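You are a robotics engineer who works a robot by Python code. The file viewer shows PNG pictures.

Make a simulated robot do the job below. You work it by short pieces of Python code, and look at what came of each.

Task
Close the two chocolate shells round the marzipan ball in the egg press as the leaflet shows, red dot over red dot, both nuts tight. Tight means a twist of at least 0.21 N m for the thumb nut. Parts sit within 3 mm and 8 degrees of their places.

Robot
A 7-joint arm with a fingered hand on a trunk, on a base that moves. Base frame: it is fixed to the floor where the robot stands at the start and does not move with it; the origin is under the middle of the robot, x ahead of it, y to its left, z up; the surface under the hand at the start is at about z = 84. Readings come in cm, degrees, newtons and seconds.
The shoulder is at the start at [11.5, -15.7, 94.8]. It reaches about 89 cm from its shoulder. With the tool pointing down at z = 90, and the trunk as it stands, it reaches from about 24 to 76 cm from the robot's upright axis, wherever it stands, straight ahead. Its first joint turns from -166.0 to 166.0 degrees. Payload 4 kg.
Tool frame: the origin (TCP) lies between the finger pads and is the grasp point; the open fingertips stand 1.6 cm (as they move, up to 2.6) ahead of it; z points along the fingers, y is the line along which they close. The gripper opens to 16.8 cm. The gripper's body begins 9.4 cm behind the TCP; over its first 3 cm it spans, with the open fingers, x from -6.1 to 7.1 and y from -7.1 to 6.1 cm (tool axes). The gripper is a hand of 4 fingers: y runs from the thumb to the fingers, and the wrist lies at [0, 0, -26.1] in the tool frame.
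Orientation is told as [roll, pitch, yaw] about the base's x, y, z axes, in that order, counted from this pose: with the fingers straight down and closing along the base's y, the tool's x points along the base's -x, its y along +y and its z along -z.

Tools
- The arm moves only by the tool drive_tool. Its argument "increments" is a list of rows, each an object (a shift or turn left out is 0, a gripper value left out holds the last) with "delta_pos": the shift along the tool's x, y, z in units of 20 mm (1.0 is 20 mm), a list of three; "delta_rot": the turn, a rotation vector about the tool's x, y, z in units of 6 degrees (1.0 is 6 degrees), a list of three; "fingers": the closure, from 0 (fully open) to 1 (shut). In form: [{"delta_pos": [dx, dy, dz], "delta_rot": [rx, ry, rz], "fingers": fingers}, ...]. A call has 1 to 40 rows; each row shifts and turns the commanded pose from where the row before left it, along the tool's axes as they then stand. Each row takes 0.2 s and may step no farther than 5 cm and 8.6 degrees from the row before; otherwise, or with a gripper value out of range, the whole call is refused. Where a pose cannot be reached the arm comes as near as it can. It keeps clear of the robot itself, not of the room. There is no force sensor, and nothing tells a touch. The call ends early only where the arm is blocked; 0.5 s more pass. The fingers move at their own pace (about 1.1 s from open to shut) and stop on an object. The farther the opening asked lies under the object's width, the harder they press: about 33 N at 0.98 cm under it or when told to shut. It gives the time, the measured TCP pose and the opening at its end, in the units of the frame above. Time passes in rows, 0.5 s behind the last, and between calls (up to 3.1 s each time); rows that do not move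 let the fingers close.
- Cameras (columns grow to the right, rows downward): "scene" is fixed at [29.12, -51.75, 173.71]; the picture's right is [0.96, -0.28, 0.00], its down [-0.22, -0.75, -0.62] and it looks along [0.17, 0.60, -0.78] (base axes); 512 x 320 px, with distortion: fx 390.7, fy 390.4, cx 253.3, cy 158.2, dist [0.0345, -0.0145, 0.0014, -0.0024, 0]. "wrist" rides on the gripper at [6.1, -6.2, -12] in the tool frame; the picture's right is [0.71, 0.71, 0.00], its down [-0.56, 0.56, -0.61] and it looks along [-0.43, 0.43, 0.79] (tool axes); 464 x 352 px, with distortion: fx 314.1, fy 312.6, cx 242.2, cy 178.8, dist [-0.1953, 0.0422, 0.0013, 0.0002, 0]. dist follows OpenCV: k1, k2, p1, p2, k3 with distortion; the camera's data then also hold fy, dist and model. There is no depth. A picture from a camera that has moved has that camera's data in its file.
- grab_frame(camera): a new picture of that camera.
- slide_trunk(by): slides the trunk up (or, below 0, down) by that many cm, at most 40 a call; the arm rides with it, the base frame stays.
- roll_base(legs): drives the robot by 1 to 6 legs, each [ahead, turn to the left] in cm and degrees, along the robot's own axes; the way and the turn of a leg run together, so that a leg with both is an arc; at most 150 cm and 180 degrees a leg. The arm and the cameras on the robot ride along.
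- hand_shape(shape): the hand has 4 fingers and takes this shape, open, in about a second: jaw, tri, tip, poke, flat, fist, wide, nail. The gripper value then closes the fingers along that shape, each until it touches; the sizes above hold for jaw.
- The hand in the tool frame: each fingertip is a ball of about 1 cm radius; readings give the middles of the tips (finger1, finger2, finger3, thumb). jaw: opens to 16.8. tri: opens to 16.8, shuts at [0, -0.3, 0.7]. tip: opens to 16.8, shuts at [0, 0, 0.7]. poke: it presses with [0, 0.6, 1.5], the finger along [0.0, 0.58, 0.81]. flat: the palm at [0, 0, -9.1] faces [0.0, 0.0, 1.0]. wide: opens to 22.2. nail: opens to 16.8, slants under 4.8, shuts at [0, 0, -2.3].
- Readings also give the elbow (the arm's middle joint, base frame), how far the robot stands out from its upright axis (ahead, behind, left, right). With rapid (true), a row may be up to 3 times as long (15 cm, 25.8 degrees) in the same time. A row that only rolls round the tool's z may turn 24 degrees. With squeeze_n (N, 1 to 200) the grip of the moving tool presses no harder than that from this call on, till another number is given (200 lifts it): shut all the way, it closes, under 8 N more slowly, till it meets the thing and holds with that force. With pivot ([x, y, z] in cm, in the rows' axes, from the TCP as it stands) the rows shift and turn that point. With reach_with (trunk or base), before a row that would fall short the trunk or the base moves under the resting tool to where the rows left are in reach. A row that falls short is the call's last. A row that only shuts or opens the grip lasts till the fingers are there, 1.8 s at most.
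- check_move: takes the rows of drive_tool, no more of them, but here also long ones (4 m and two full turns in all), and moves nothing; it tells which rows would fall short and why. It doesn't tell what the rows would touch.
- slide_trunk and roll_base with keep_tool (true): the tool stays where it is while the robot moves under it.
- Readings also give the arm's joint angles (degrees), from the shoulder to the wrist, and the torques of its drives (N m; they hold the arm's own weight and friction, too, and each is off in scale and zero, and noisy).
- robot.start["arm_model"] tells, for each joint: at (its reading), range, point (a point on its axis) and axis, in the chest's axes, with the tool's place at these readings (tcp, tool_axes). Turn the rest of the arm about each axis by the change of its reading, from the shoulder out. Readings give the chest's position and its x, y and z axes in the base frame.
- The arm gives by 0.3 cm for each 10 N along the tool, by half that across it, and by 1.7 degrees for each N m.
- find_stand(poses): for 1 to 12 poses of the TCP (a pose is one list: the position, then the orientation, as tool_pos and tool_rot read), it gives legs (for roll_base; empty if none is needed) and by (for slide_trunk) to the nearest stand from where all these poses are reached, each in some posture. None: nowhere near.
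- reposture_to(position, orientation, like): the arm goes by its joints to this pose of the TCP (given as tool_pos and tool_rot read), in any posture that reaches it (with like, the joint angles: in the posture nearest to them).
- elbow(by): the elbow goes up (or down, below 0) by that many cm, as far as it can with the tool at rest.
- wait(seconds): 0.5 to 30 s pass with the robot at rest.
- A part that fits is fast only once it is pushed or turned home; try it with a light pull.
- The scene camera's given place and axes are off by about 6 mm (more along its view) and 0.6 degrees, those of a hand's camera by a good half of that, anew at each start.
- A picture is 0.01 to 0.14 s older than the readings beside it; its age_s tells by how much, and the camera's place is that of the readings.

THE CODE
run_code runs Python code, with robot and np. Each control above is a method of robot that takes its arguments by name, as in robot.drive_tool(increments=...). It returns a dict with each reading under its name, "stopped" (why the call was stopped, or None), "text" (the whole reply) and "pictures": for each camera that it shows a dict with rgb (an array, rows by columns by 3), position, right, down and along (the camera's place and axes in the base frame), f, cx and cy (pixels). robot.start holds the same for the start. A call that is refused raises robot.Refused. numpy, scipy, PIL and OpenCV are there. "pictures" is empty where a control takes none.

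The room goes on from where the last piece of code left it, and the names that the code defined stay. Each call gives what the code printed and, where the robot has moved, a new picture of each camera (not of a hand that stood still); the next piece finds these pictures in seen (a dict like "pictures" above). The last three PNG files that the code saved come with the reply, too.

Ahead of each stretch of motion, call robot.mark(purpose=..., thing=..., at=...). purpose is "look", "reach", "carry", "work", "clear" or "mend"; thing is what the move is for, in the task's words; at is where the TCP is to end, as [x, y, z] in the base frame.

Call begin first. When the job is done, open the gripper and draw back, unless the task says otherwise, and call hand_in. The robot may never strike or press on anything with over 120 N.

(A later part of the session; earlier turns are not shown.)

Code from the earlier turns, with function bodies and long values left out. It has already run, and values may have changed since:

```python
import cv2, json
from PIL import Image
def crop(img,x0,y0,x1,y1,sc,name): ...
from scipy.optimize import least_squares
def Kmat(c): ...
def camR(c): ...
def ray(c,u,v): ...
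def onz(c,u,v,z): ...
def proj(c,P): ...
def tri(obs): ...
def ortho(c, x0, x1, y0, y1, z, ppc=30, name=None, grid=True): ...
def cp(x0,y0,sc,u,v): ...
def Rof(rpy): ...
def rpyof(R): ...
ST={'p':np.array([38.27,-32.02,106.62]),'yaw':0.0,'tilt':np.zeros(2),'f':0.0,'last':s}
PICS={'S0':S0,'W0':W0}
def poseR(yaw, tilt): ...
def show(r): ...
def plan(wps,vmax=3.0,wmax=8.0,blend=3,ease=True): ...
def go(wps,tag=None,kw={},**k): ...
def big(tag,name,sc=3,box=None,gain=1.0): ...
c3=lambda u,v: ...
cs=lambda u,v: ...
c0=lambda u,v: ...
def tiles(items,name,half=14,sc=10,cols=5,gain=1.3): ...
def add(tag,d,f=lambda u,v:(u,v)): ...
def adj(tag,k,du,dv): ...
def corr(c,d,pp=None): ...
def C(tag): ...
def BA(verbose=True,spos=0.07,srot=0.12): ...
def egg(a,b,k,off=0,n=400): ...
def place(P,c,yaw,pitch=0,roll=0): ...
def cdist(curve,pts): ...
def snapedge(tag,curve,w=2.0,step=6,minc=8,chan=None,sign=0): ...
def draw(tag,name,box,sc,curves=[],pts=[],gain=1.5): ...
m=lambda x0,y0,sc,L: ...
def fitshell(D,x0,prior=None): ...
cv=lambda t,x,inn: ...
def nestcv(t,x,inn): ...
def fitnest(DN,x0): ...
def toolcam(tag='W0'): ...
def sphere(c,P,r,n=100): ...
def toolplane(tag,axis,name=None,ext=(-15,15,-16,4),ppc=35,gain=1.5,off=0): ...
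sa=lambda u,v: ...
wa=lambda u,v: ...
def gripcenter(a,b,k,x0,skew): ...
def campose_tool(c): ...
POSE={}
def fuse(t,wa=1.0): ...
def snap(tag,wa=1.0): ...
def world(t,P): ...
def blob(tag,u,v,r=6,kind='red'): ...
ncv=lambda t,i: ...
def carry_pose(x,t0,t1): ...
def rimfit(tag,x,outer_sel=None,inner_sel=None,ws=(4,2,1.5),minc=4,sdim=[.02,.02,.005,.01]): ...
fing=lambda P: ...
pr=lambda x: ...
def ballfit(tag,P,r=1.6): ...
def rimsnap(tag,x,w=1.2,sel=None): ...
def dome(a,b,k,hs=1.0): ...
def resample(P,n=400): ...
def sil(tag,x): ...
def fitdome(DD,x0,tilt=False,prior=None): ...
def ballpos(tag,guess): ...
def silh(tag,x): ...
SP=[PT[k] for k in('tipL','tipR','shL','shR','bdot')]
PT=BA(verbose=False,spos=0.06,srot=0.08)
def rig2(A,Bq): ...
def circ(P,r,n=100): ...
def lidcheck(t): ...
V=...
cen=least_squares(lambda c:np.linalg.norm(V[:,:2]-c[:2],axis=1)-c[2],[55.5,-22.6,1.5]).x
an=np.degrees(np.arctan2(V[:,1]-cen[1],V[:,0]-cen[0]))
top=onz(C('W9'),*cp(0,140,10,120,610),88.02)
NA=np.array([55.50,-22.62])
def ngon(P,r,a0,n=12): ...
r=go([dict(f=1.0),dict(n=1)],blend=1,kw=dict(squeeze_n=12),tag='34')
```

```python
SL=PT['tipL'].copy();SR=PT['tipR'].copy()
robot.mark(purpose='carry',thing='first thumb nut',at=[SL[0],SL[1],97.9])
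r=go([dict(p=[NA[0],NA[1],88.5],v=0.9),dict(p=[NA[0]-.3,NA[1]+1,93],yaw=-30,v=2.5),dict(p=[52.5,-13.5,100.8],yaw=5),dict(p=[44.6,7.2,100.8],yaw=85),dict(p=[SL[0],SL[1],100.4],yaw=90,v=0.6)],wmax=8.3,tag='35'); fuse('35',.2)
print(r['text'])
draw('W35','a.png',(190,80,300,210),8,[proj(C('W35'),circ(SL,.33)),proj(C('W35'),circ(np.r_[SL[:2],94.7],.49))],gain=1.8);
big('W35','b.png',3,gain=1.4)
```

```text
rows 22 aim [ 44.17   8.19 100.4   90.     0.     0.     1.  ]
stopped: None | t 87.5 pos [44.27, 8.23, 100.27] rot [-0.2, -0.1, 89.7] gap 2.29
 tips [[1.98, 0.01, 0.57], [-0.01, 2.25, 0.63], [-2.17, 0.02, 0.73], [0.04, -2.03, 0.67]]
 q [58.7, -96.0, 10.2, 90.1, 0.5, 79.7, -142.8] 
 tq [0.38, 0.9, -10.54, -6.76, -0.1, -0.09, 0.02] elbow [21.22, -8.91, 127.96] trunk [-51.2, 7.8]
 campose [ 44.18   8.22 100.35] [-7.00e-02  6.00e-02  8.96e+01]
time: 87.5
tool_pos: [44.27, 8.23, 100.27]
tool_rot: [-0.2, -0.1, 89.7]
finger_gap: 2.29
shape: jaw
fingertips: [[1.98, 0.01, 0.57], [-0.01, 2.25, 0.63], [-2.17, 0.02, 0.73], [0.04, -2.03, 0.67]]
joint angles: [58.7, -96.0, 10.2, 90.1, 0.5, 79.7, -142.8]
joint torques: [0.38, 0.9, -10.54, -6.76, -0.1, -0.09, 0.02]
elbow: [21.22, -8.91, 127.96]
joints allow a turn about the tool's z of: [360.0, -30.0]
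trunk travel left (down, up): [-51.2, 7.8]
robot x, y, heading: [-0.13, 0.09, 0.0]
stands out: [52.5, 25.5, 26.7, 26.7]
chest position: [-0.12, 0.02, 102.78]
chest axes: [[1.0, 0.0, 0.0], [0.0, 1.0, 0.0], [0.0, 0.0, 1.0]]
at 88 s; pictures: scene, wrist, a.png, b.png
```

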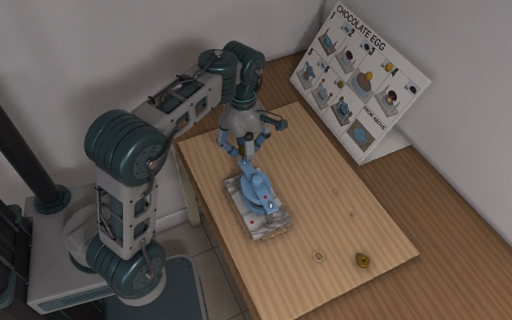

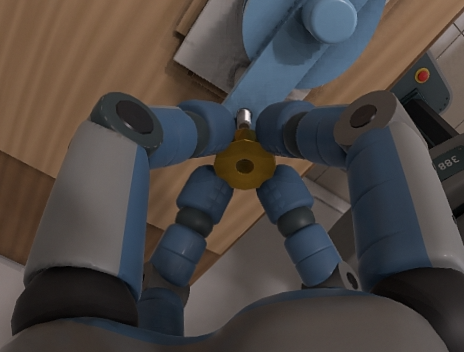

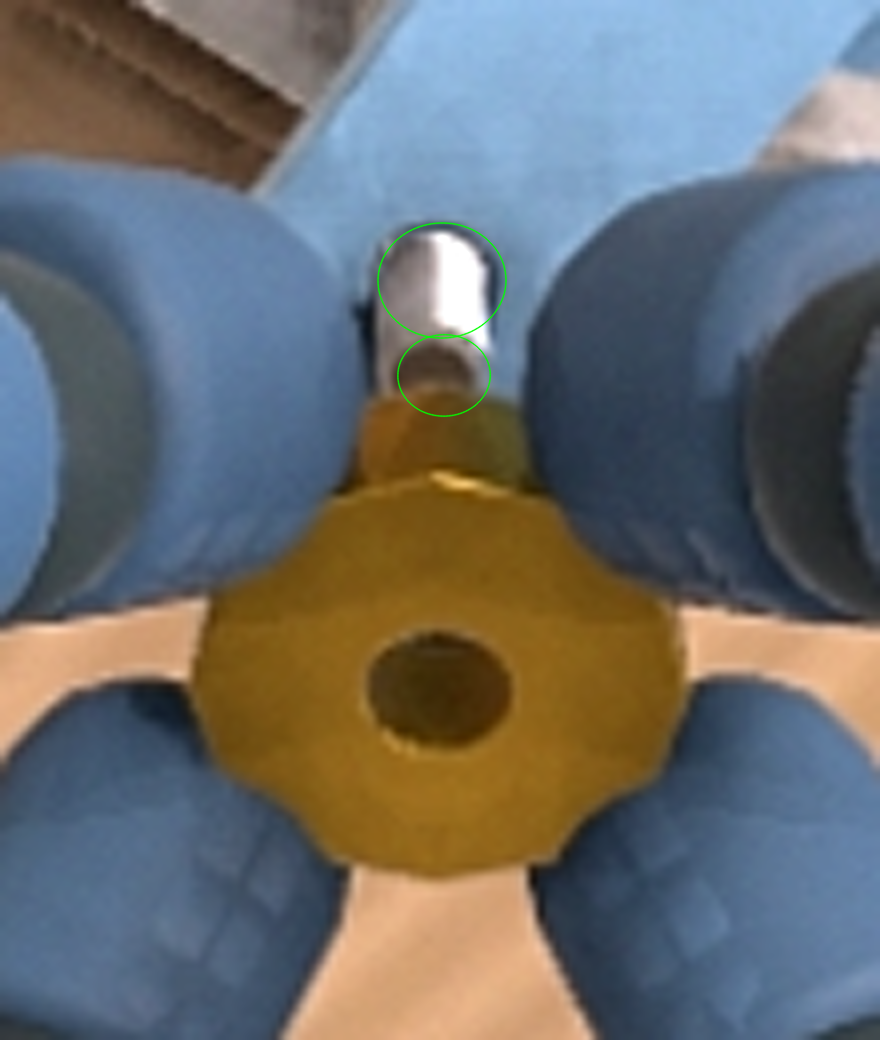

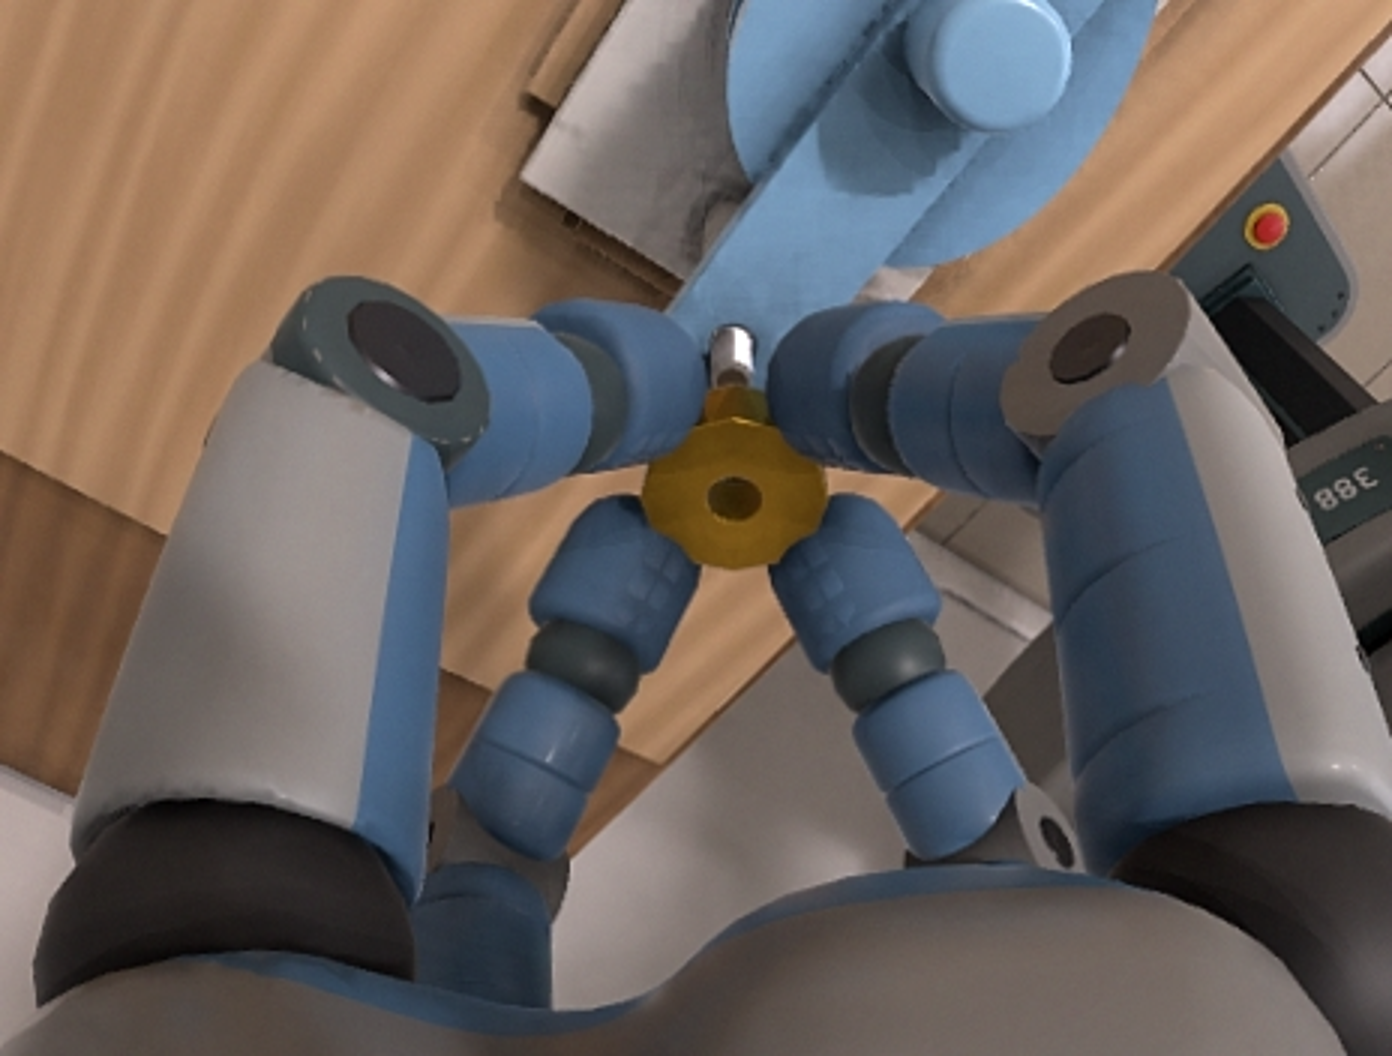

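```python
def nutfit(tag,guess_z=0.33,a0=15,free_z=True):
    c=toolcam(); x=np.array([0,0,guess_z])
    E=snapedge(tag,proj(c,circ(x,.43,100)),4,step=3,minc=6)
    x=least_squares(lambda y:cdist(proj(c,circ([y[0],y[1],guess_z],y[2],200)),E),[0,0,.43],loss='soft_l1',f_scale=.4).x
    return np.array([x[0],x[1],guess_z]),x[2]
nt=onz(toolcam(),*cp(190,80,8,440,692),0.33); print('nut in tool',nt, 'width',np.linalg.norm(onz(toolcam(),*cp(190,80,8,190,680),0.36)-onz(toolcam(),*cp(190,80,8,689,680),0.36)))
st=onz(C('W35'),*cp(190,80,8,434,379),96.25); nw=world('35',nt); print('stud',st,'nut',nw,'d',st-nw, 'tcp',POSE['35'][0])
TL=SL[:2]-(poseR(90,[0,0])@nt)[:2]; print(TL)
robot.mark(purpose='carry',thing='first thumb nut',at=[TL[0],TL[1],97.85])
r=go([dict(p=[TL[0],TL[1],98.8],v=0.8),dict(p=[TL[0],TL[1],98.25],v=0.3)],blend=2,tag='36'); fuse('36',.2)
draw('W36','a.png',(190,80,300,210),8,[proj(C('W36'),circ(np.r_[SL[:2],94.7],.49))],gain=1.8);
```

```text
nut in tool [-0.11670091  0.11635375  0.33      ] width 2.975854756616517
stud [44.19832139  8.25835517 96.25      ] nut [44.10437099  8.33866191 99.98584777] d [ 0.0939504  -0.08030674 -3.73584777] tcp [ 44.21936098   8.22122699 100.31606533]
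[44.28834014  8.07139201]
rows 5 aim [44.29  8.07 98.25 90.    0.    0.    1.  ]
stopped: None | t 89.1 pos [44.41, 7.9, 98.17] rot [-0.2, -0.1, 89.6] gap 2.29
 tips [[1.98, 0.01, 0.57], [-0.01, 2.25, 0.63], [-2.17, 0.02, 0.73], [0.04, -2.03, 0.67]]
 q [59.7, -96.4, 11.3, 92.9, 0.3, 75.8, -143.1] 
 tq [0.19, 0.63, -10.4, -6.43, 0.02, -0.12, -0.01] elbow [21.27, -9.06, 127.93] trunk [-51.2, 7.8]
 campose [44.38  7.89 98.14] [-4.000e-02 -7.000e-02  8.951e+01]
at 89 s; pictures: scene, wrist, a.png
```

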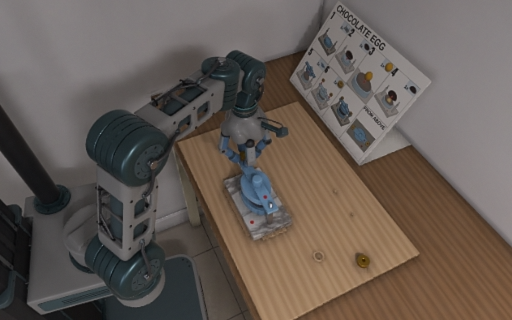

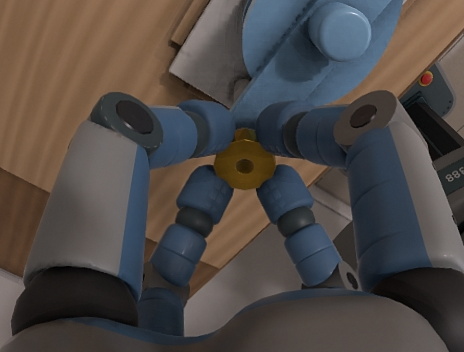

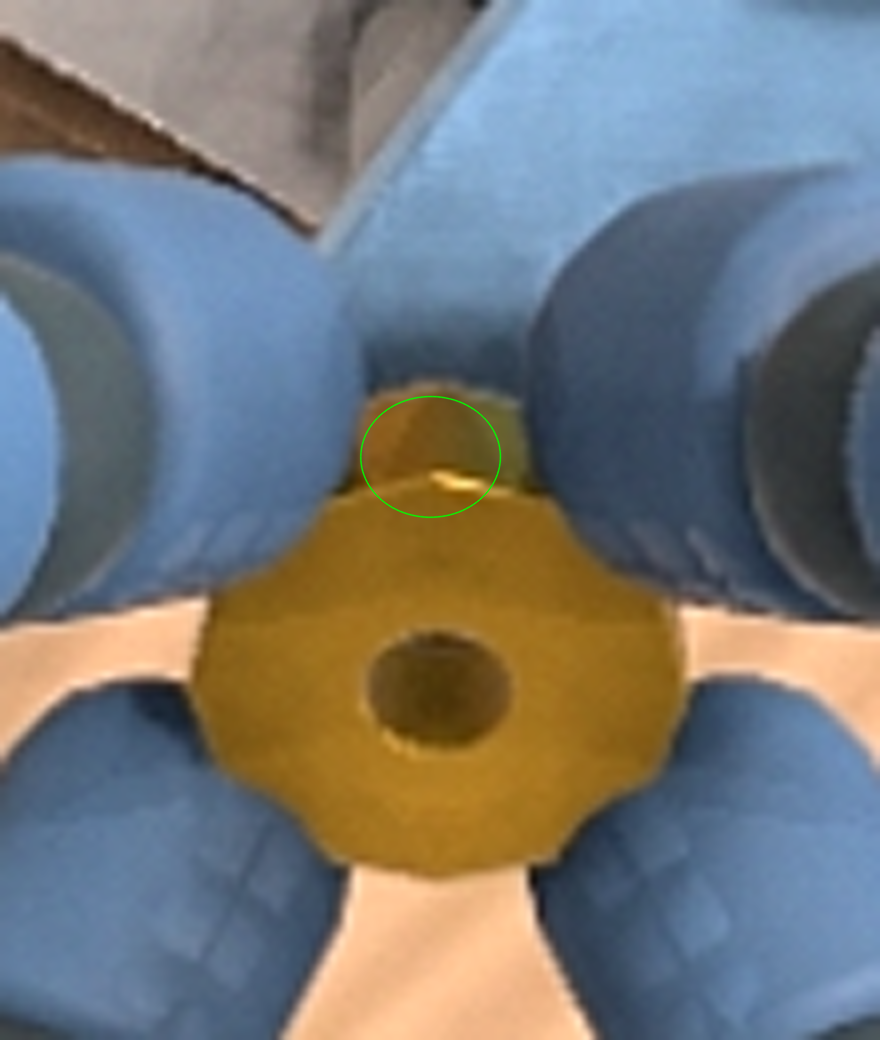

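```python
def corner(tag,uv,w=4):
    g=cv2.cvtColor(np.asarray(PICS[tag]['rgb']).astype(np.uint8),cv2.COLOR_RGB2GRAY).astype(np.float32)
    return cv2.cornerSubPix(g,np.array([[uv]],np.float32),(w,w),(-1,-1),(3,50,1e-3))[0,0]
def tcp_from(tag,P,uv):
    return POSE[tag][0][:2]+(np.array(P)[:2]-onz(C(tag),*uv,P[2])[:2])
for t in('35','36'):
    uv=corner('W'+t,proj(C('W'+t),PT['bc2'])[0]); print(t,uv,proj(C('W'+t),PT['bc2'])[0],POSE[t][0],POSE[t][0][:2]+(PT['bc2'][:2]-onz(C('W'+t),*uv,PT['bc2'][2])[:2]))
```

```text
35 [172.4239    58.310547] [174.11499509  59.02535537] [ 44.21936098   8.22122699 100.31606533] [44.08035801  8.17434179]
36 [167.8118    70.388084] [168.07534046  71.41576992] [44.38562164  7.90936725 98.16514996] [44.32079601  7.95967919]
at 89 s; pictures: none, as the robot has not moved
```

```python
r=go([dict(p=[44.20,8.19,98.15],n=1),dict(p=[44.20,8.19,97.75],v=0.2)],blend=2,tag='37'); fuse('37',.1)
t='37';uv=corner('W'+t,proj(C('W'+t),PT['bc2'])[0]); print(POSE[t][0],POSE[t][0][:2]+(PT['bc2'][:2]-onz(C('W'+t),*uv,PT['bc2'][2])[:2]))
draw('W37','a.png',(190,80,300,210),8,[],gain=1.8);
```

```text
rows 4 aim [44.2   8.19 97.75 90.    0.    0.    1.  ]
stopped: None | t 90.4 pos [44.31, 8.15, 97.6] rot [-0.2, -0.1, 89.6] gap 2.29
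 tips [[1.98, 0.01, 0.57], [-0.01, 2.25, 0.63], [-2.17, 0.02, 0.73], [0.04, -2.03, 0.67]]
 q [64.0, -100.8, 14.4, 89.9, 0.3, 75.7, -143.1] 
 tq [0.54, 0.33, -11.19, -6.32, -0.11, -0.15, 0.03] elbow [21.36, -8.96, 127.22] trunk [-51.2, 7.8]
 campose [44.24  8.22 97.72] [-1.000e-02 -0.000e+00  8.957e+01]
[44.27061934  8.18360216 97.66400898] [44.23954066  8.16911772]
at 90 s; pictures: scene, wrist, a.png
```

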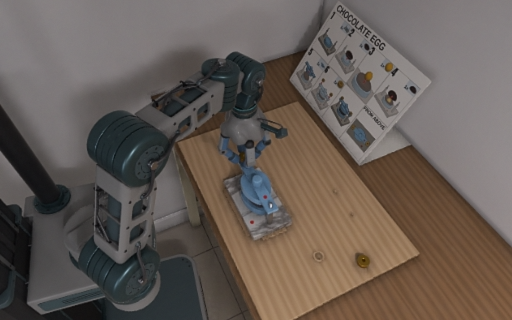

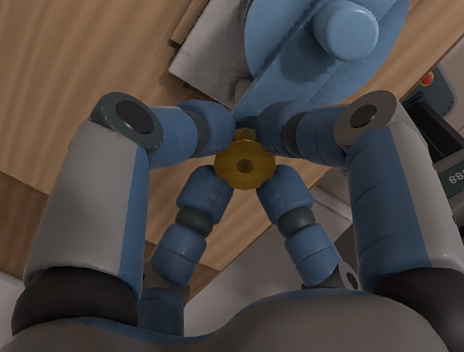

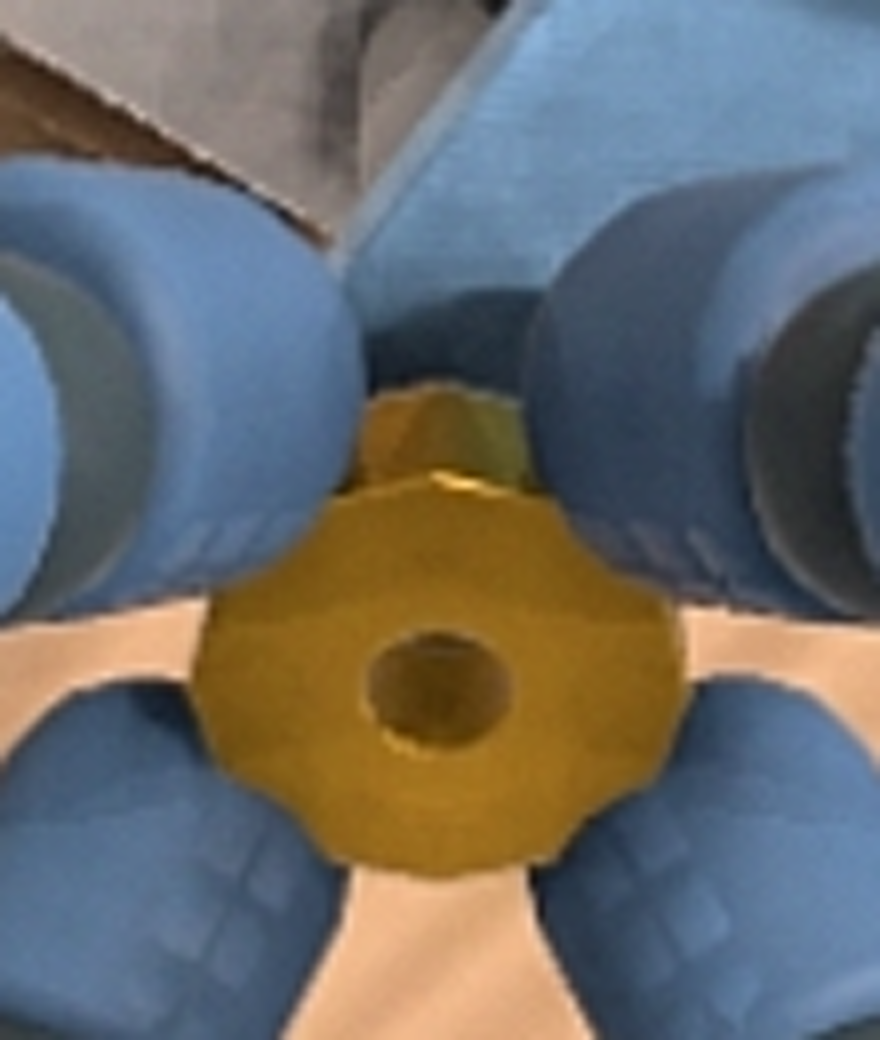

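```python
for z in (97.45,97.2,96.95):
    r=go([dict(p=[44.20,8.17,z],v=0.3)],blend=1)
    if r['joint torques'][3]>-5.75: break
snap('38',.1)
draw('W38','a.png',(190,80,300,210),8,[],gain=1.8);
```

```text
rows 2 aim [44.2   8.17 97.45 90.    0.    0.    1.  ]
stopped: None | t 91.4 pos [44.36, 8.21, 97.38] rot [-0.2, -0.1, 89.6] gap 2.29
 tips [[1.98, 0.01, 0.57], [-0.01, 2.25, 0.63], [-2.17, 0.02, 0.73], [0.04, -2.03, 0.67]]
 q [64.1, -100.9, 14.5, 90.3, 0.3, 75.1, -143.1] 
 tq [-0.03, 0.54, -11.17, -6.65, 0.01, -0.09, 0.01] elbow [21.36, -8.96, 127.22] trunk [-51.2, 7.8]
rows 1 aim [44.2   8.17 97.2  90.    0.    0.    1.  ]
stopped: None | t 92.1 pos [44.33, 8.08, 97.07] rot [-0.1, -0.1, 89.6] gap 2.3
 tips [[2.03, 0.01, 0.58], [-0.01, 2.25, 0.63], [-2.17, 0.02, 0.73], [0.04, -2.03, 0.67]]
 q [64.3, -101.0, 14.7, 90.8, 0.1, 74.5, -143.0] 
 tq [0.56, 0.4, -11.79, -7.12, -0.04, -0.33, 0.01] elbow [21.27, -8.86, 127.31] trunk [-51.2, 7.8]
rows 1 aim [44.2   8.17 96.95 90.    0.    0.    1.  ]
stopped: None | t 92.9 pos [44.33, 8.08, 97.04] rot [-0.2, -0.2, 89.6] gap 2.3
 tips [[2.03, 0.01, 0.58], [-0.01, 2.25, 0.63], [-2.17, 0.02, 0.73], [0.04, -2.03, 0.67]]
 q [64.4, -101.0, 14.6, 90.9, 0.1, 74.3, -142.9] 
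 tq [-0.13, 0.5, -9.9, -5.87, -0.08, 0.02, -0.02] elbow [21.27, -8.86, 127.31] trunk [-51.2, 7.8]
 campose [44.23  8.14 96.97] [-1.800e-01 -5.000e-02  8.949e+01]
at 93 s; pictures: scene, wrist, a.png
```

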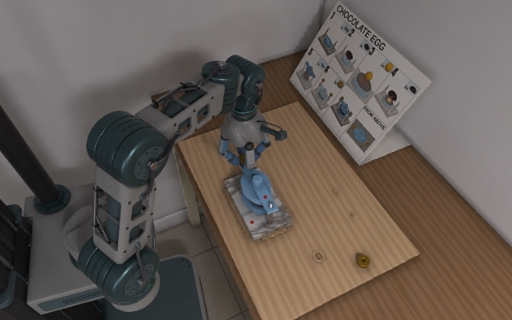

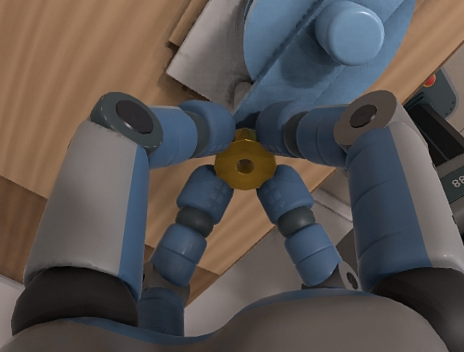

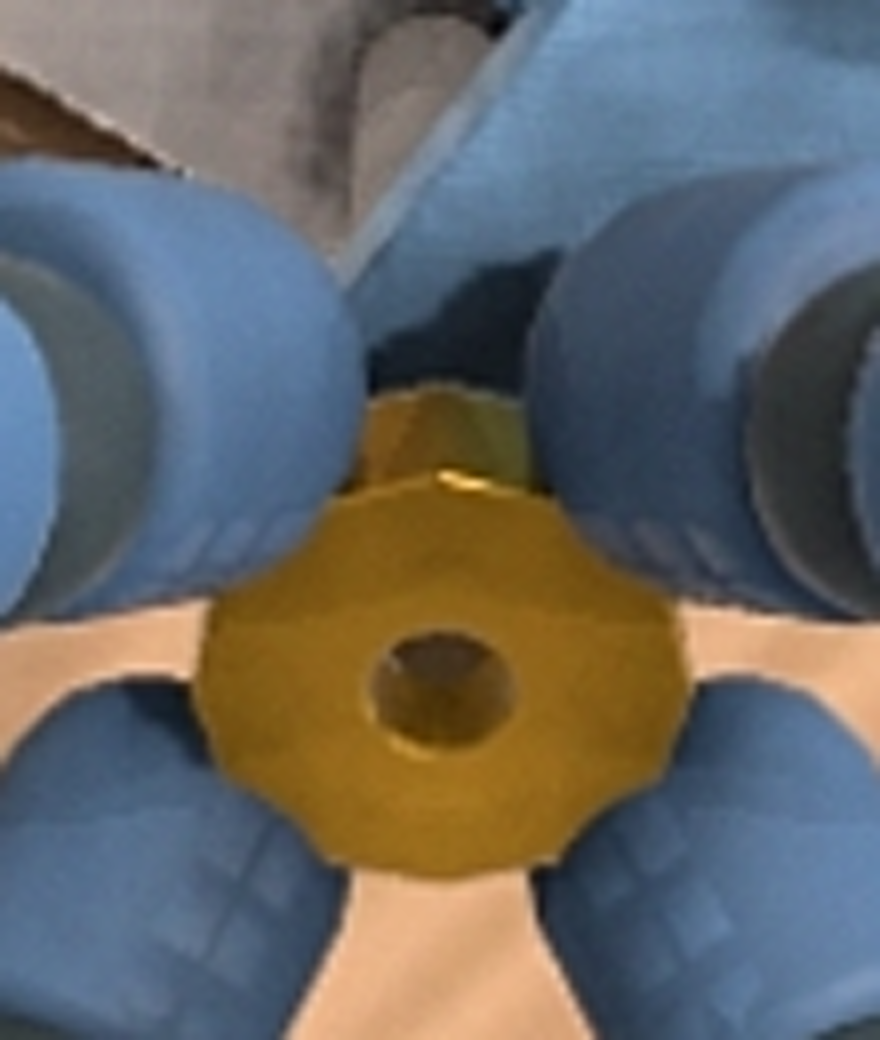

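```python
def roll(deg,dz=0.0,off=None,step=22,f=None,kw={},tag=None,center=None):
    """clockwise from above for deg>0; off: tool point that stays on the axis"""
    n=max(1,int(np.ceil(abs(deg)/step))); w=np.ones(n+1); w[0]=w[-1]=.5; w/=w.sum(); s_=np.r_[0,np.cumsum(w)]
    p0=ST['p'].copy();y0=ST['yaw']; off=np.zeros(3) if off is None else np.r_[off[:2],0]
    c=p0+poseR(y0,[0,0])@off; X=[]
    for u in s_:
        y=y0-deg*u; X.append((c-poseR(y,[0,0])@off+[0,0,dz*u],y))
    f=ST['f'] if f is None else f
    rows=[{'delta_pos':[float(v) for v in poseR(a[1],[0,0]).T@(b[0]-a[0])/2],'delta_rot':[0.,0.,float((a[1]-b[1])/6)],'fingers':f} for a,b in zip(X[:-1],X[1:])]
    k=dict(kw)
    if dz!=0 or np.any(off): k['rapid']=True
    else:
        for q in rows: q['delta_pos']=[0.,0.,0.]
    r=robot.drive_tool(increments=rows,**k); ST.update(p=X[-1][0],yaw=X[-1][1],f=f,last=r)
    print('roll',deg,'aim',np.round(ST['p'],2),round(ST['yaw'],1)); show(r)
    if tag: snap(tag,0.1)
    return r
robot.mark(purpose='work',thing='first thumb nut',at=[44.2,8.19,96.4])
r=roll(150,dz=-0.08,off=[-.1,.1],tag='39')
draw('W39','a.png',(190,80,300,210),8,[],gain=1.8);
```

```text
roll 150 aim [43.96  8.31 96.87] -60.0
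stopped: None | t 95.0 pos [44.16, 8.22, 97.09] rot [-0.1, -0.1, -60.7] gap 2.3
 tips [[2.03, 0.01, 0.58], [-0.01, 2.25, 0.63], [-2.17, 0.02, 0.73], [0.04, -2.03, 0.67]]
 q [65.0, -102.0, 15.0, 90.2, 0.4, 74.8, 7.2] 
 tq [-0.33, -0.31, -9.07, -4.55, -0.48, 0.44, 0.05] elbow [21.05, -9.5, 127.0] trunk [-51.2, 7.8]
 campose [44.14  8.28 96.89] [ -0.13  -0.14 -60.57]
at 95 s; pictures: scene, wrist, a.png
```

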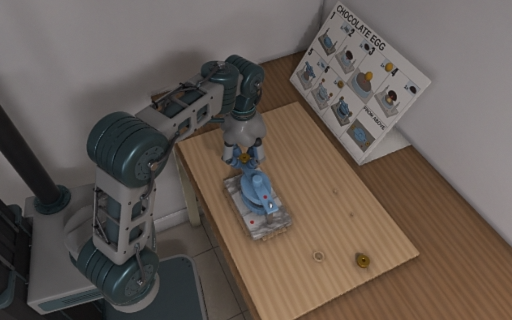

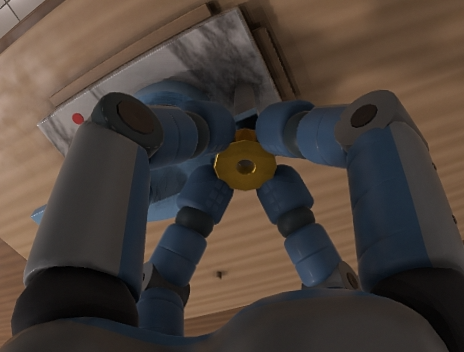

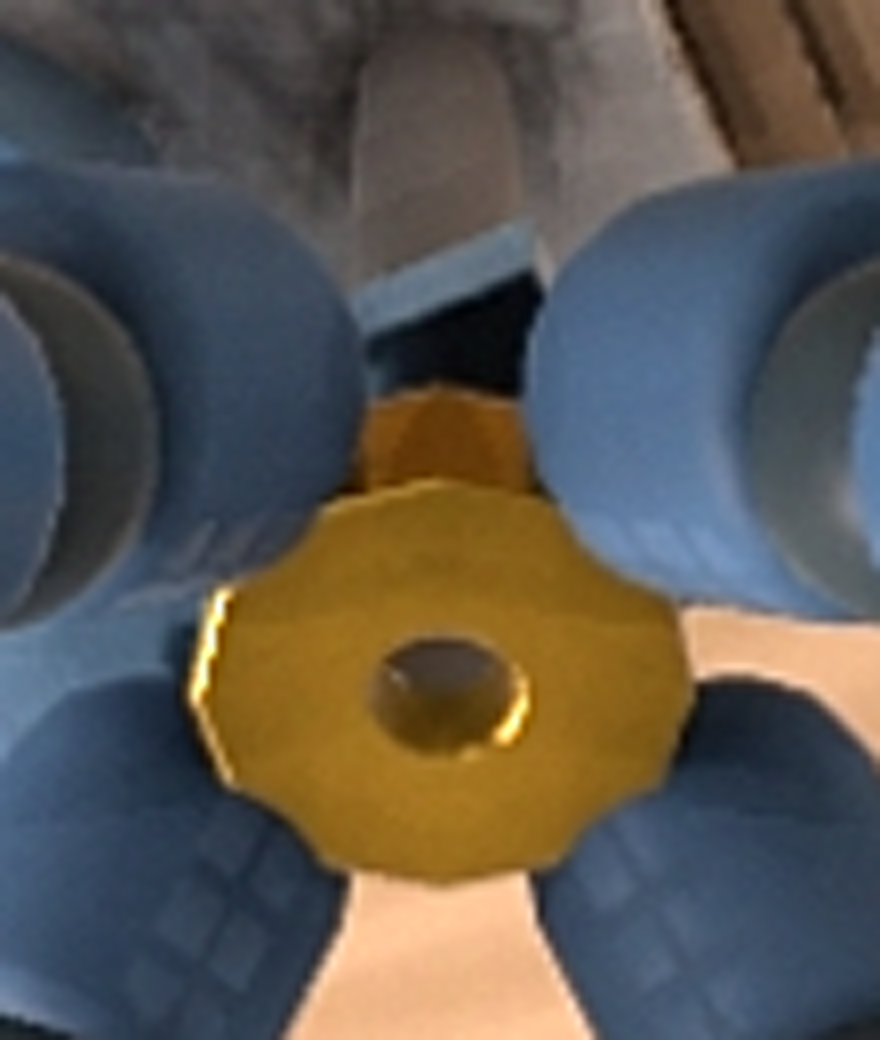

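```python
def stroke(deg,cen,z1,off=None,step=22,f=None,kw={},tag=None):
    """roll while the held point glides to axis cen (in the first rows) and the height goes to z1"""
    n=max(1,int(np.ceil(abs(deg)/step))); w=np.ones(n+1); w[0]=w[-1]=.5; w/=w.sum(); s_=np.r_[0,np.cumsum(w)]
    p0=ST['p'].copy();y0=ST['yaw']; off=np.zeros(3) if off is None else np.r_[off[:2],0]
    c0=p0+poseR(y0,[0,0])@off; X=[]
    for i,u in enumerate(s_):
        y=y0-deg*u; b=min(1,i/2); c=np.r_[(1-b)*c0[:2]+b*np.array(cen[:2]),p0[2]+(z1-p0[2])*u]; X.append((c-poseR(y,[0,0])@off,y))
    f=ST['f'] if f is None else f
    rows=[{'delta_pos':[float(v) for v in poseR(a[1],[0,0]).T@(b[0]-a[0])/2],'delta_rot':[0.,0.,float((a[1]-b[1])/6)],'fingers':f} for a,b in zip(X[:-1],X[1:])]
    r=robot.drive_tool(increments=rows,rapid=True,**kw); ST.update(p=X[-1][0],yaw=X[-1][1],f=f,last=r)
    print('stroke',deg,'aim',np.round(ST['p'],2),round(ST['yaw'],1)); show(r)
    if tag: snap(tag,0.1)
    return r
r=stroke(150,[44.19,8.23],96.85,off=[-.08,.08],tag='40')
Image.fromarray(np.hstack([draw('W'+t,None,(228,150,262,184),14,gain=2.2) for t in('38','39','40')])).save('a.png')
```

```text
stroke 150 aim [44.3   8.26 96.85] -210.0
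stopped: None | t 97.2 pos [44.21, 8.29, 96.93] rot [0.1, 0.1, 149.6] gap 2.39
 tips [[2.03, 0.01, 0.58], [-0.01, 2.25, 0.63], [-2.17, 0.02, 0.73], [0.04, -2.03, 0.67]]
 q [74.1, -109.8, 21.2, 81.9, 0.2, 77.0, 156.0] 
 tq [-0.01, 0.33, -11.5, -5.57, 0.08, -0.07, -0.02] elbow [21.09, -8.43, 125.72] trunk [-51.2, 7.8]
 campose [44.31  8.2  96.84] [1.0000e-01 3.0000e-02 1.4966e+02]
at 97 s; pictures: scene, wrist, a.png
```

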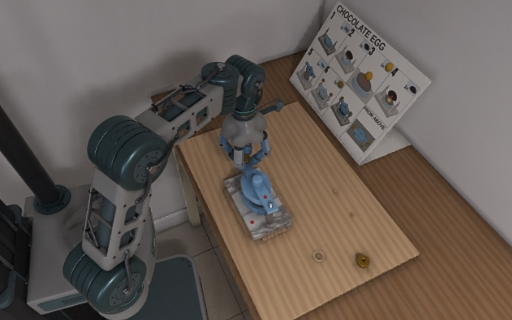

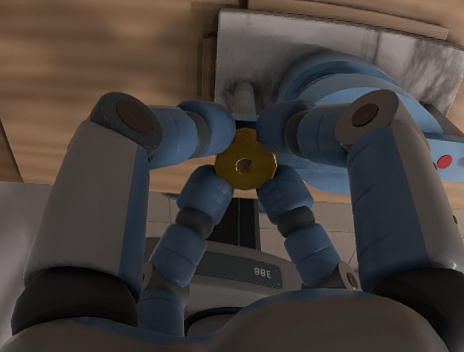

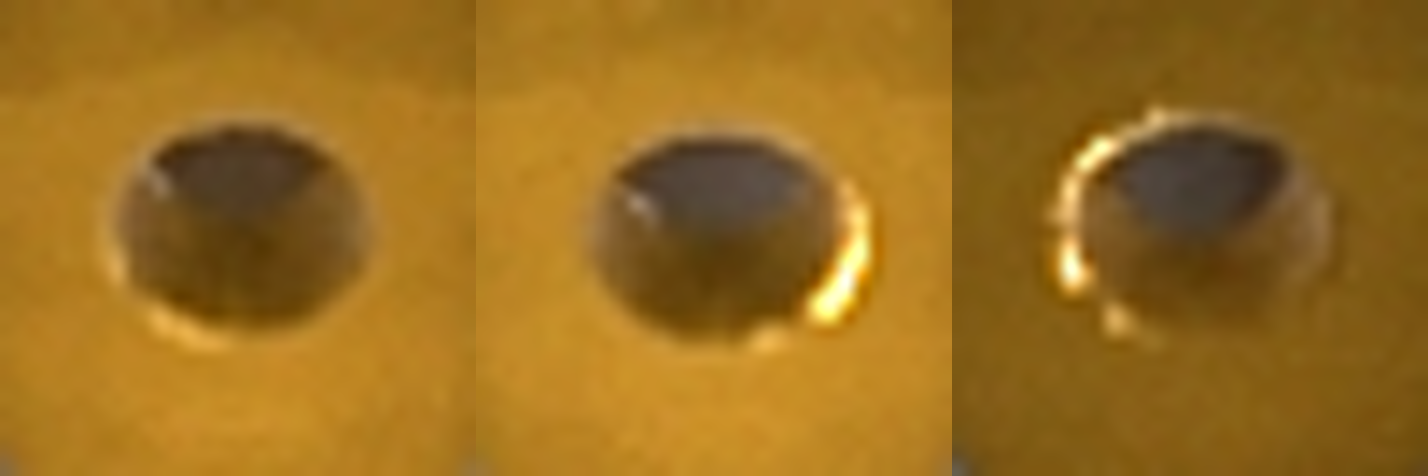

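```python
def regrip(cen,z,deg=300,fo=0.76,sq=12,tag=None,step=24):
    n=int(np.ceil(deg/step)); w=np.ones(n+1); w[0]=w[-1]=.5; w/=w.sum(); s_=np.r_[0,np.cumsum(w)]
    p0=ST['p'].copy();y0=ST['yaw']; p1=np.r_[cen[:2],z]
    X=[(p0+(p1-p0)*min(1,i/4),y0+deg*u) for i,u in enumerate(s_)]
    Z=lambda f:{'delta_pos':[0.,0.,0.],'delta_rot':[0.,0.,0.],'fingers':f}
    rows=[Z(fo)]+[{'delta_pos':[float(v) for v in poseR(a[1],[0,0]).T@(b[0]-a[0])/2],'delta_rot':[0.,0.,float((a[1]-b[1])/6)],'fingers':fo} for a,b in zip(X[:-1],X[1:])]+[Z(fo),Z(1.0)]
    r=robot.drive_tool(increments=rows,rapid=True,squeeze_n=sq); ST.update(p=p1,yaw=X[-1][1],f=1.0,last=r)
    print('regrip aim',np.round(ST['p'],2),round(ST['yaw'],1)); show(r)
    if tag: snap(tag,0.1)
    return r
AXL=[44.20,8.22]
r=regrip(AXL,96.75,tag='41')
draw('W41','a.png',(190,80,300,210),8,[],gain=1.8);
```

```text
regrip aim [44.2   8.22 96.75] 90.0
stopped: None | t 102.5 pos [44.09, 8.16, 96.62] rot [0.0, -0.2, 89.8] gap 2.36
 tips [[2.06, 0.05, 0.64], [0.04, 2.14, 0.67], [-2.17, 0.02, 0.73], [-0.03, -2.1, 0.66]]
 q [63.3, -99.9, 14.0, 92.5, -0.6, 73.4, -142.8] 
 tq [0.55, 0.53, -11.26, -6.36, -0.05, 0.04, 0.02] elbow [21.56, -9.02, 127.46] trunk [-51.2, 7.8]
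 campose [44.17  8.07 96.72] [ 3.000e-02 -1.500e-01  8.992e+01]
at 103 s; pictures: scene, wrist, a.png
```

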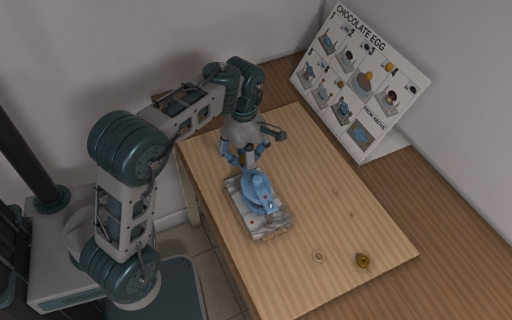

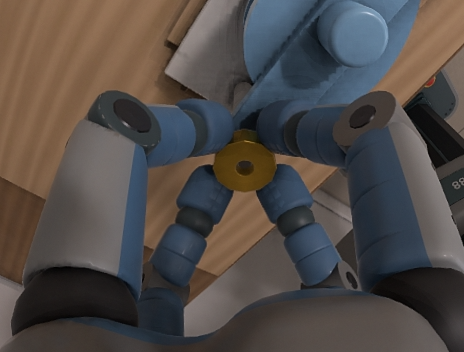

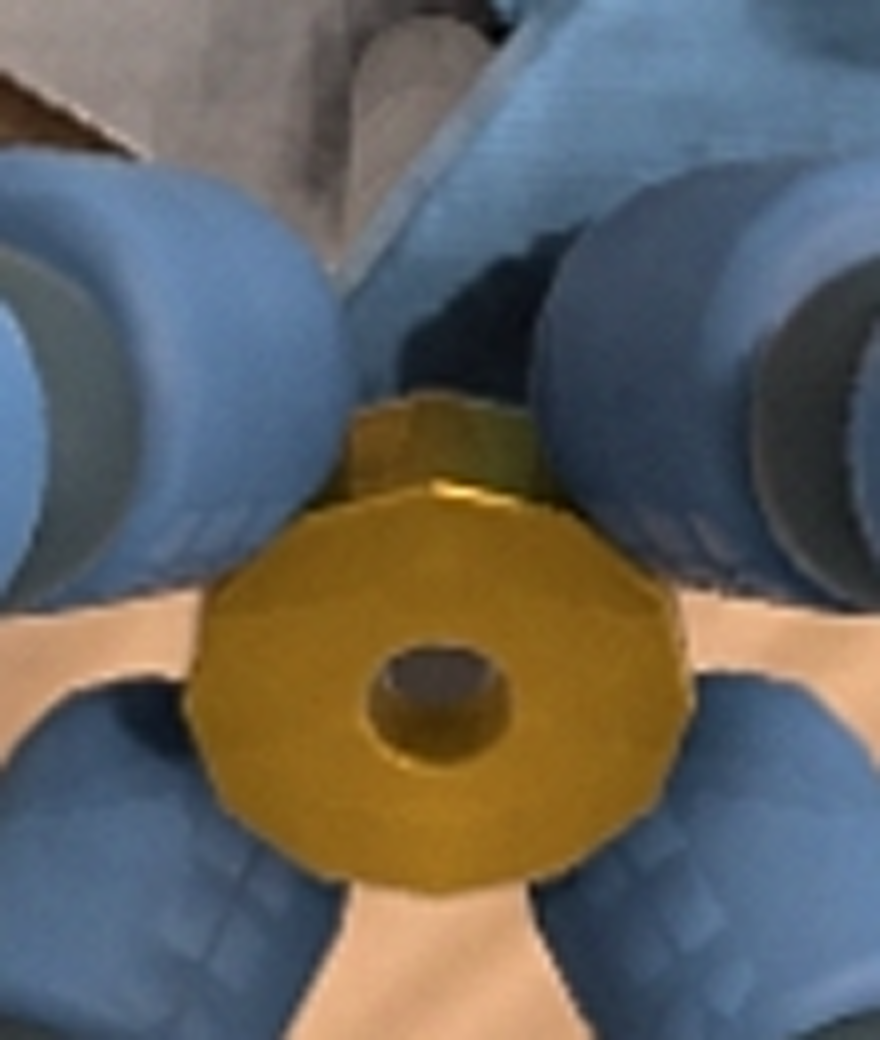

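```python
r=stroke(300,AXL,96.62,tag='42')
def nutview(tags): Image.fromarray(np.hstack([draw('W'+t,None,(210,115,280,200),7,gain=2.0) for t in tags])).save('a.png')
nutview(['40','41','42'])
```

```text
stroke 300 aim [44.2   8.22 96.62] -210.0
stopped: None | t 106.3 pos [44.15, 8.1, 96.62] rot [0.1, 0.0, 149.8] gap 2.45
 tips [[2.06, 0.05, 0.64], [0.04, 2.14, 0.67], [-2.07, 0.01, 0.69], [0.02, -2.12, 0.6]]
 q [71.8, -107.8, 19.8, 84.5, 0.1, 75.8, 156.1] 
 tq [0.0, 1.12, -11.93, -6.74, 0.09, 0.05, 0.04] elbow [21.14, -8.66, 126.2] trunk [-51.2, 7.8]
 campose [44.18  8.1  96.53] [ 8.000e-02 -4.000e-02  1.497e+02]
at 106 s; pictures: scene, wrist, a.png
```

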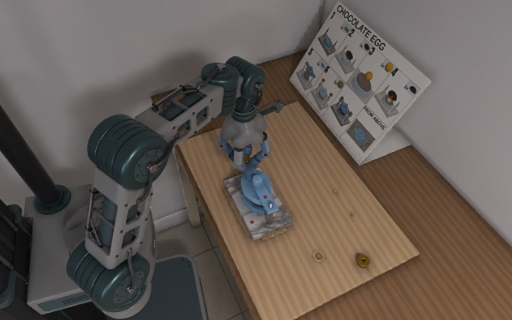

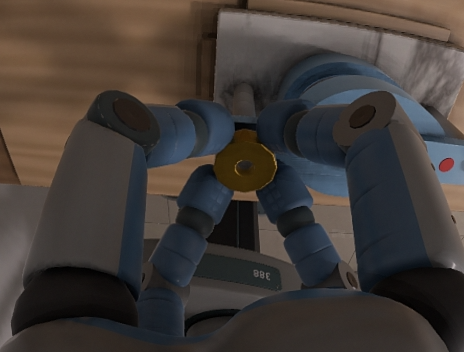

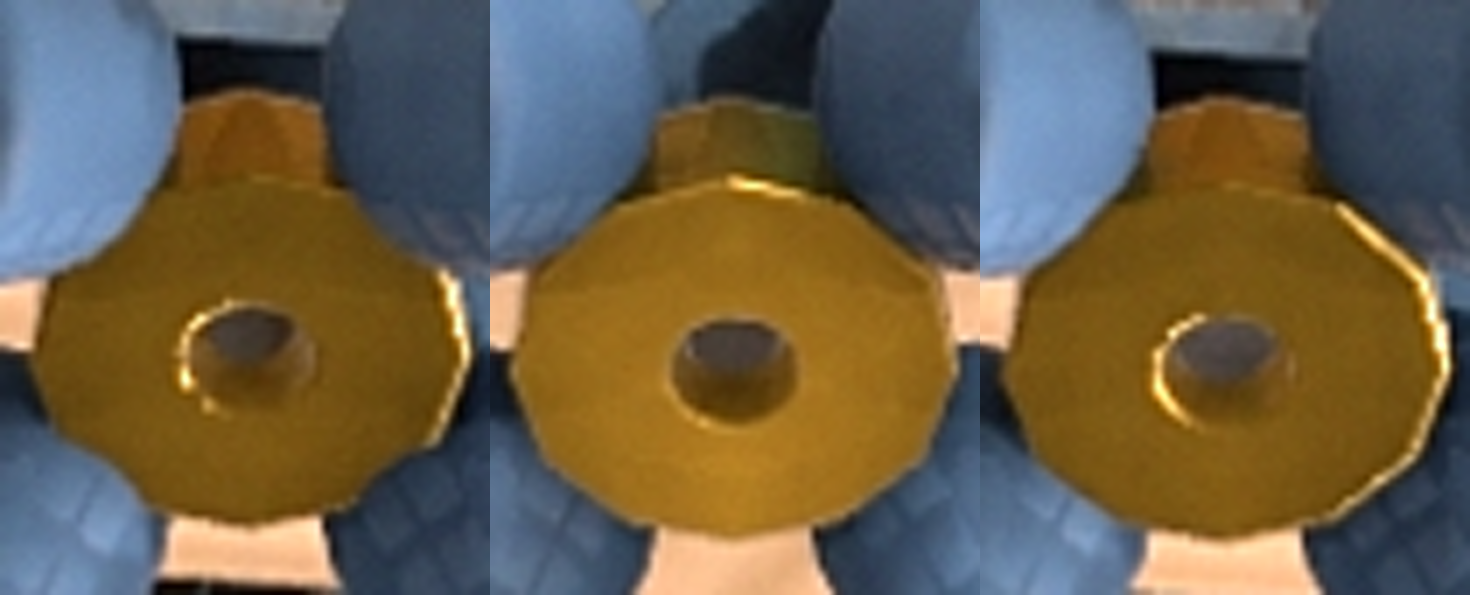

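```python
r=regrip(AXL,96.65,sq=8)
r=stroke(300,AXL,96.53,tag='43')
nutview(['40','42','43'])
```

```text
regrip aim [44.2   8.22 96.65] 90.0
stopped: None | t 111.5 pos [44.11, 8.07, 96.63] rot [0.0, -0.1, 89.8] gap 2.61
 tips [[2.06, 0.05, 0.64], [0.02, 2.12, 0.72], [-2.2, 0.01, 0.69], [0.03, -2.22, 0.58]]
 q [64.0, -100.7, 14.7, 91.9, -0.1, 73.4, -143.0] 
 tq [0.57, 0.95, -11.22, -6.73, 0.05, -0.11, 0.01] elbow [21.46, -9.09, 127.16] trunk [-51.2, 7.8]
stroke 300 aim [44.2   8.22 96.53] -210.0
stopped: None | t 115.0 pos [44.57, 7.73, 96.49] rot [-0.1, 0.1, 149.3] gap 2.54
 tips [[1.32, -0.01, 0.28], [-0.03, 1.57, 0.37], [-2.65, 0.0, 0.87], [0.0, -1.83, 0.55]]
 q [72.2, -107.8, 19.6, 84.5, 0.7, 75.7, 155.6] 
 tq [-3.43, -3.35, -11.04, -5.68, -1.44, 0.11, 0.04] elbow [21.01, -8.71, 126.1] trunk [-51.2, 7.8]
 campose [44.52  7.9  96.49] [ -0.16   0.17 149.23]
at 115 s; pictures: scene, wrist, a.png
```

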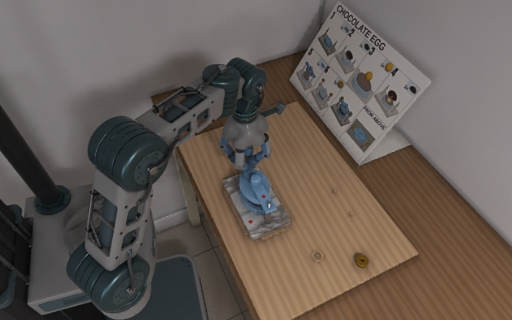

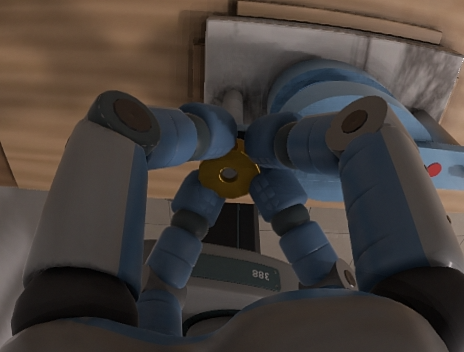

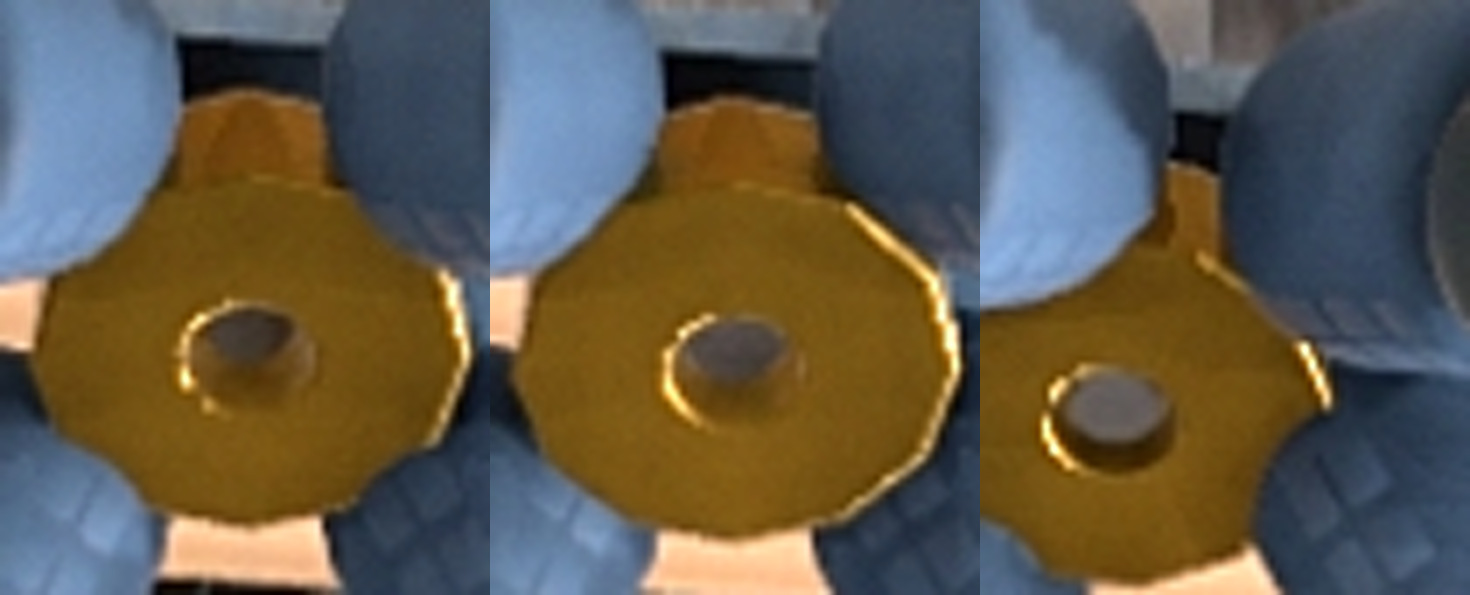

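```python
print(r['text'])
def shift(a,b,box):
    x0,y0,x1,y1=box; g=lambda t:cv2.cvtColor(np.asarray(PICS[t]['rgb']).astype(np.uint8),cv2.COLOR_RGB2GRAY).astype(np.float32)[y0:y1,x0:x1]
    M=np.eye(2,3,dtype=np.float32); cc,M=cv2.findTransformECC(g(a),g(b),M,cv2.MOTION_TRANSLATION,(3,100,1e-6),None,1); return np.round(M[:,2],2)
for n,box in dict(leaflet=(320,20,410,140),nutB=(348,245,378,275),ring=(305,245,332,268),boardcorner=(395,235,435,275),dot=(243,213,262,240),floor=(150,270,220,318),lidend=(262,195,290,235)).items():
    print(n,[shift('S35',t,box).tolist() for t in('S40','S42','S43')])
Image.fromarray(np.hstack([draw(t,None,(200,110,330,270),5,gain=1.4) for t in('S42','S43')])).save('a.png')
big('W43','b.png',3,gain=1.8);big('W42','c.png',3,gain=1.8)
```

```text
time: 115.0
tool_pos: [44.57, 7.73, 96.49]
tool_rot: [-0.1, 0.1, 149.3]
finger_gap: 2.54
shape: jaw
fingertips: [[1.32, -0.01, 0.28], [-0.03, 1.57, 0.37], [-2.65, 0.0, 0.87], [0.0, -1.83, 0.55]]
joint angles: [72.2, -107.8, 19.6, 84.5, 0.7, 75.7, 155.6]
joint torques: [-3.43, -3.35, -11.04, -5.68, -1.44, 0.11, 0.04]
elbow: [21.01, -8.71, 126.1]
joints allow a turn about the tool's z of: [30.0, -330.0]
trunk travel left (down, up): [-51.2, 7.8]
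robot x, y, heading: [-0.14, 0.09, 0.0]
stands out: [55.7, 25.5, 26.7, 26.7]
chest position: [0.06, -0.1, 102.6]
chest axes: [[1.0, -0.0006, -0.0006], [0.0006, 1.0, 0.0008], [0.0006, -0.0008, 1.0]]
leaflet [[0.0, -0.0], [-0.0, 0.0], [-0.009999999776482582, 0.009999999776482582]]
nutB [[-0.009999999776482582, 0.009999999776482582], [-0.0, 0.0], [-1.2899999618530273, -0.20999999344348907]]
ring [[-0.029999999329447746, 0.03999999910593033], [-0.029999999329447746, 0.009999999776482582], [-4.400000095367432, 1.850000023841858]]
boardcorner [[0.09000000357627869, 0.09000000357627869], [0.019999999552965164, -0.009999999776482582], [-1.1200000047683716, -0.2800000011920929]]
dot [[0.0, -0.11999999731779099], [0.019999999552965164, -0.1899999976158142], [-1.340000033378601, -0.46000000834465027]]
floor [[0.03999999910593033, 0.3400000035762787], [-0.07999999821186066, -0.20000000298023224], [0.019999999552965164, 0.12999999523162842]]
lidend [[-0.05000000074505806, -0.0], [-0.03999999910593033, -0.05000000074505806], [-1.649999976158142, -0.3799999952316284]]
at 115 s; pictures: a.png, b.png, c.png
```

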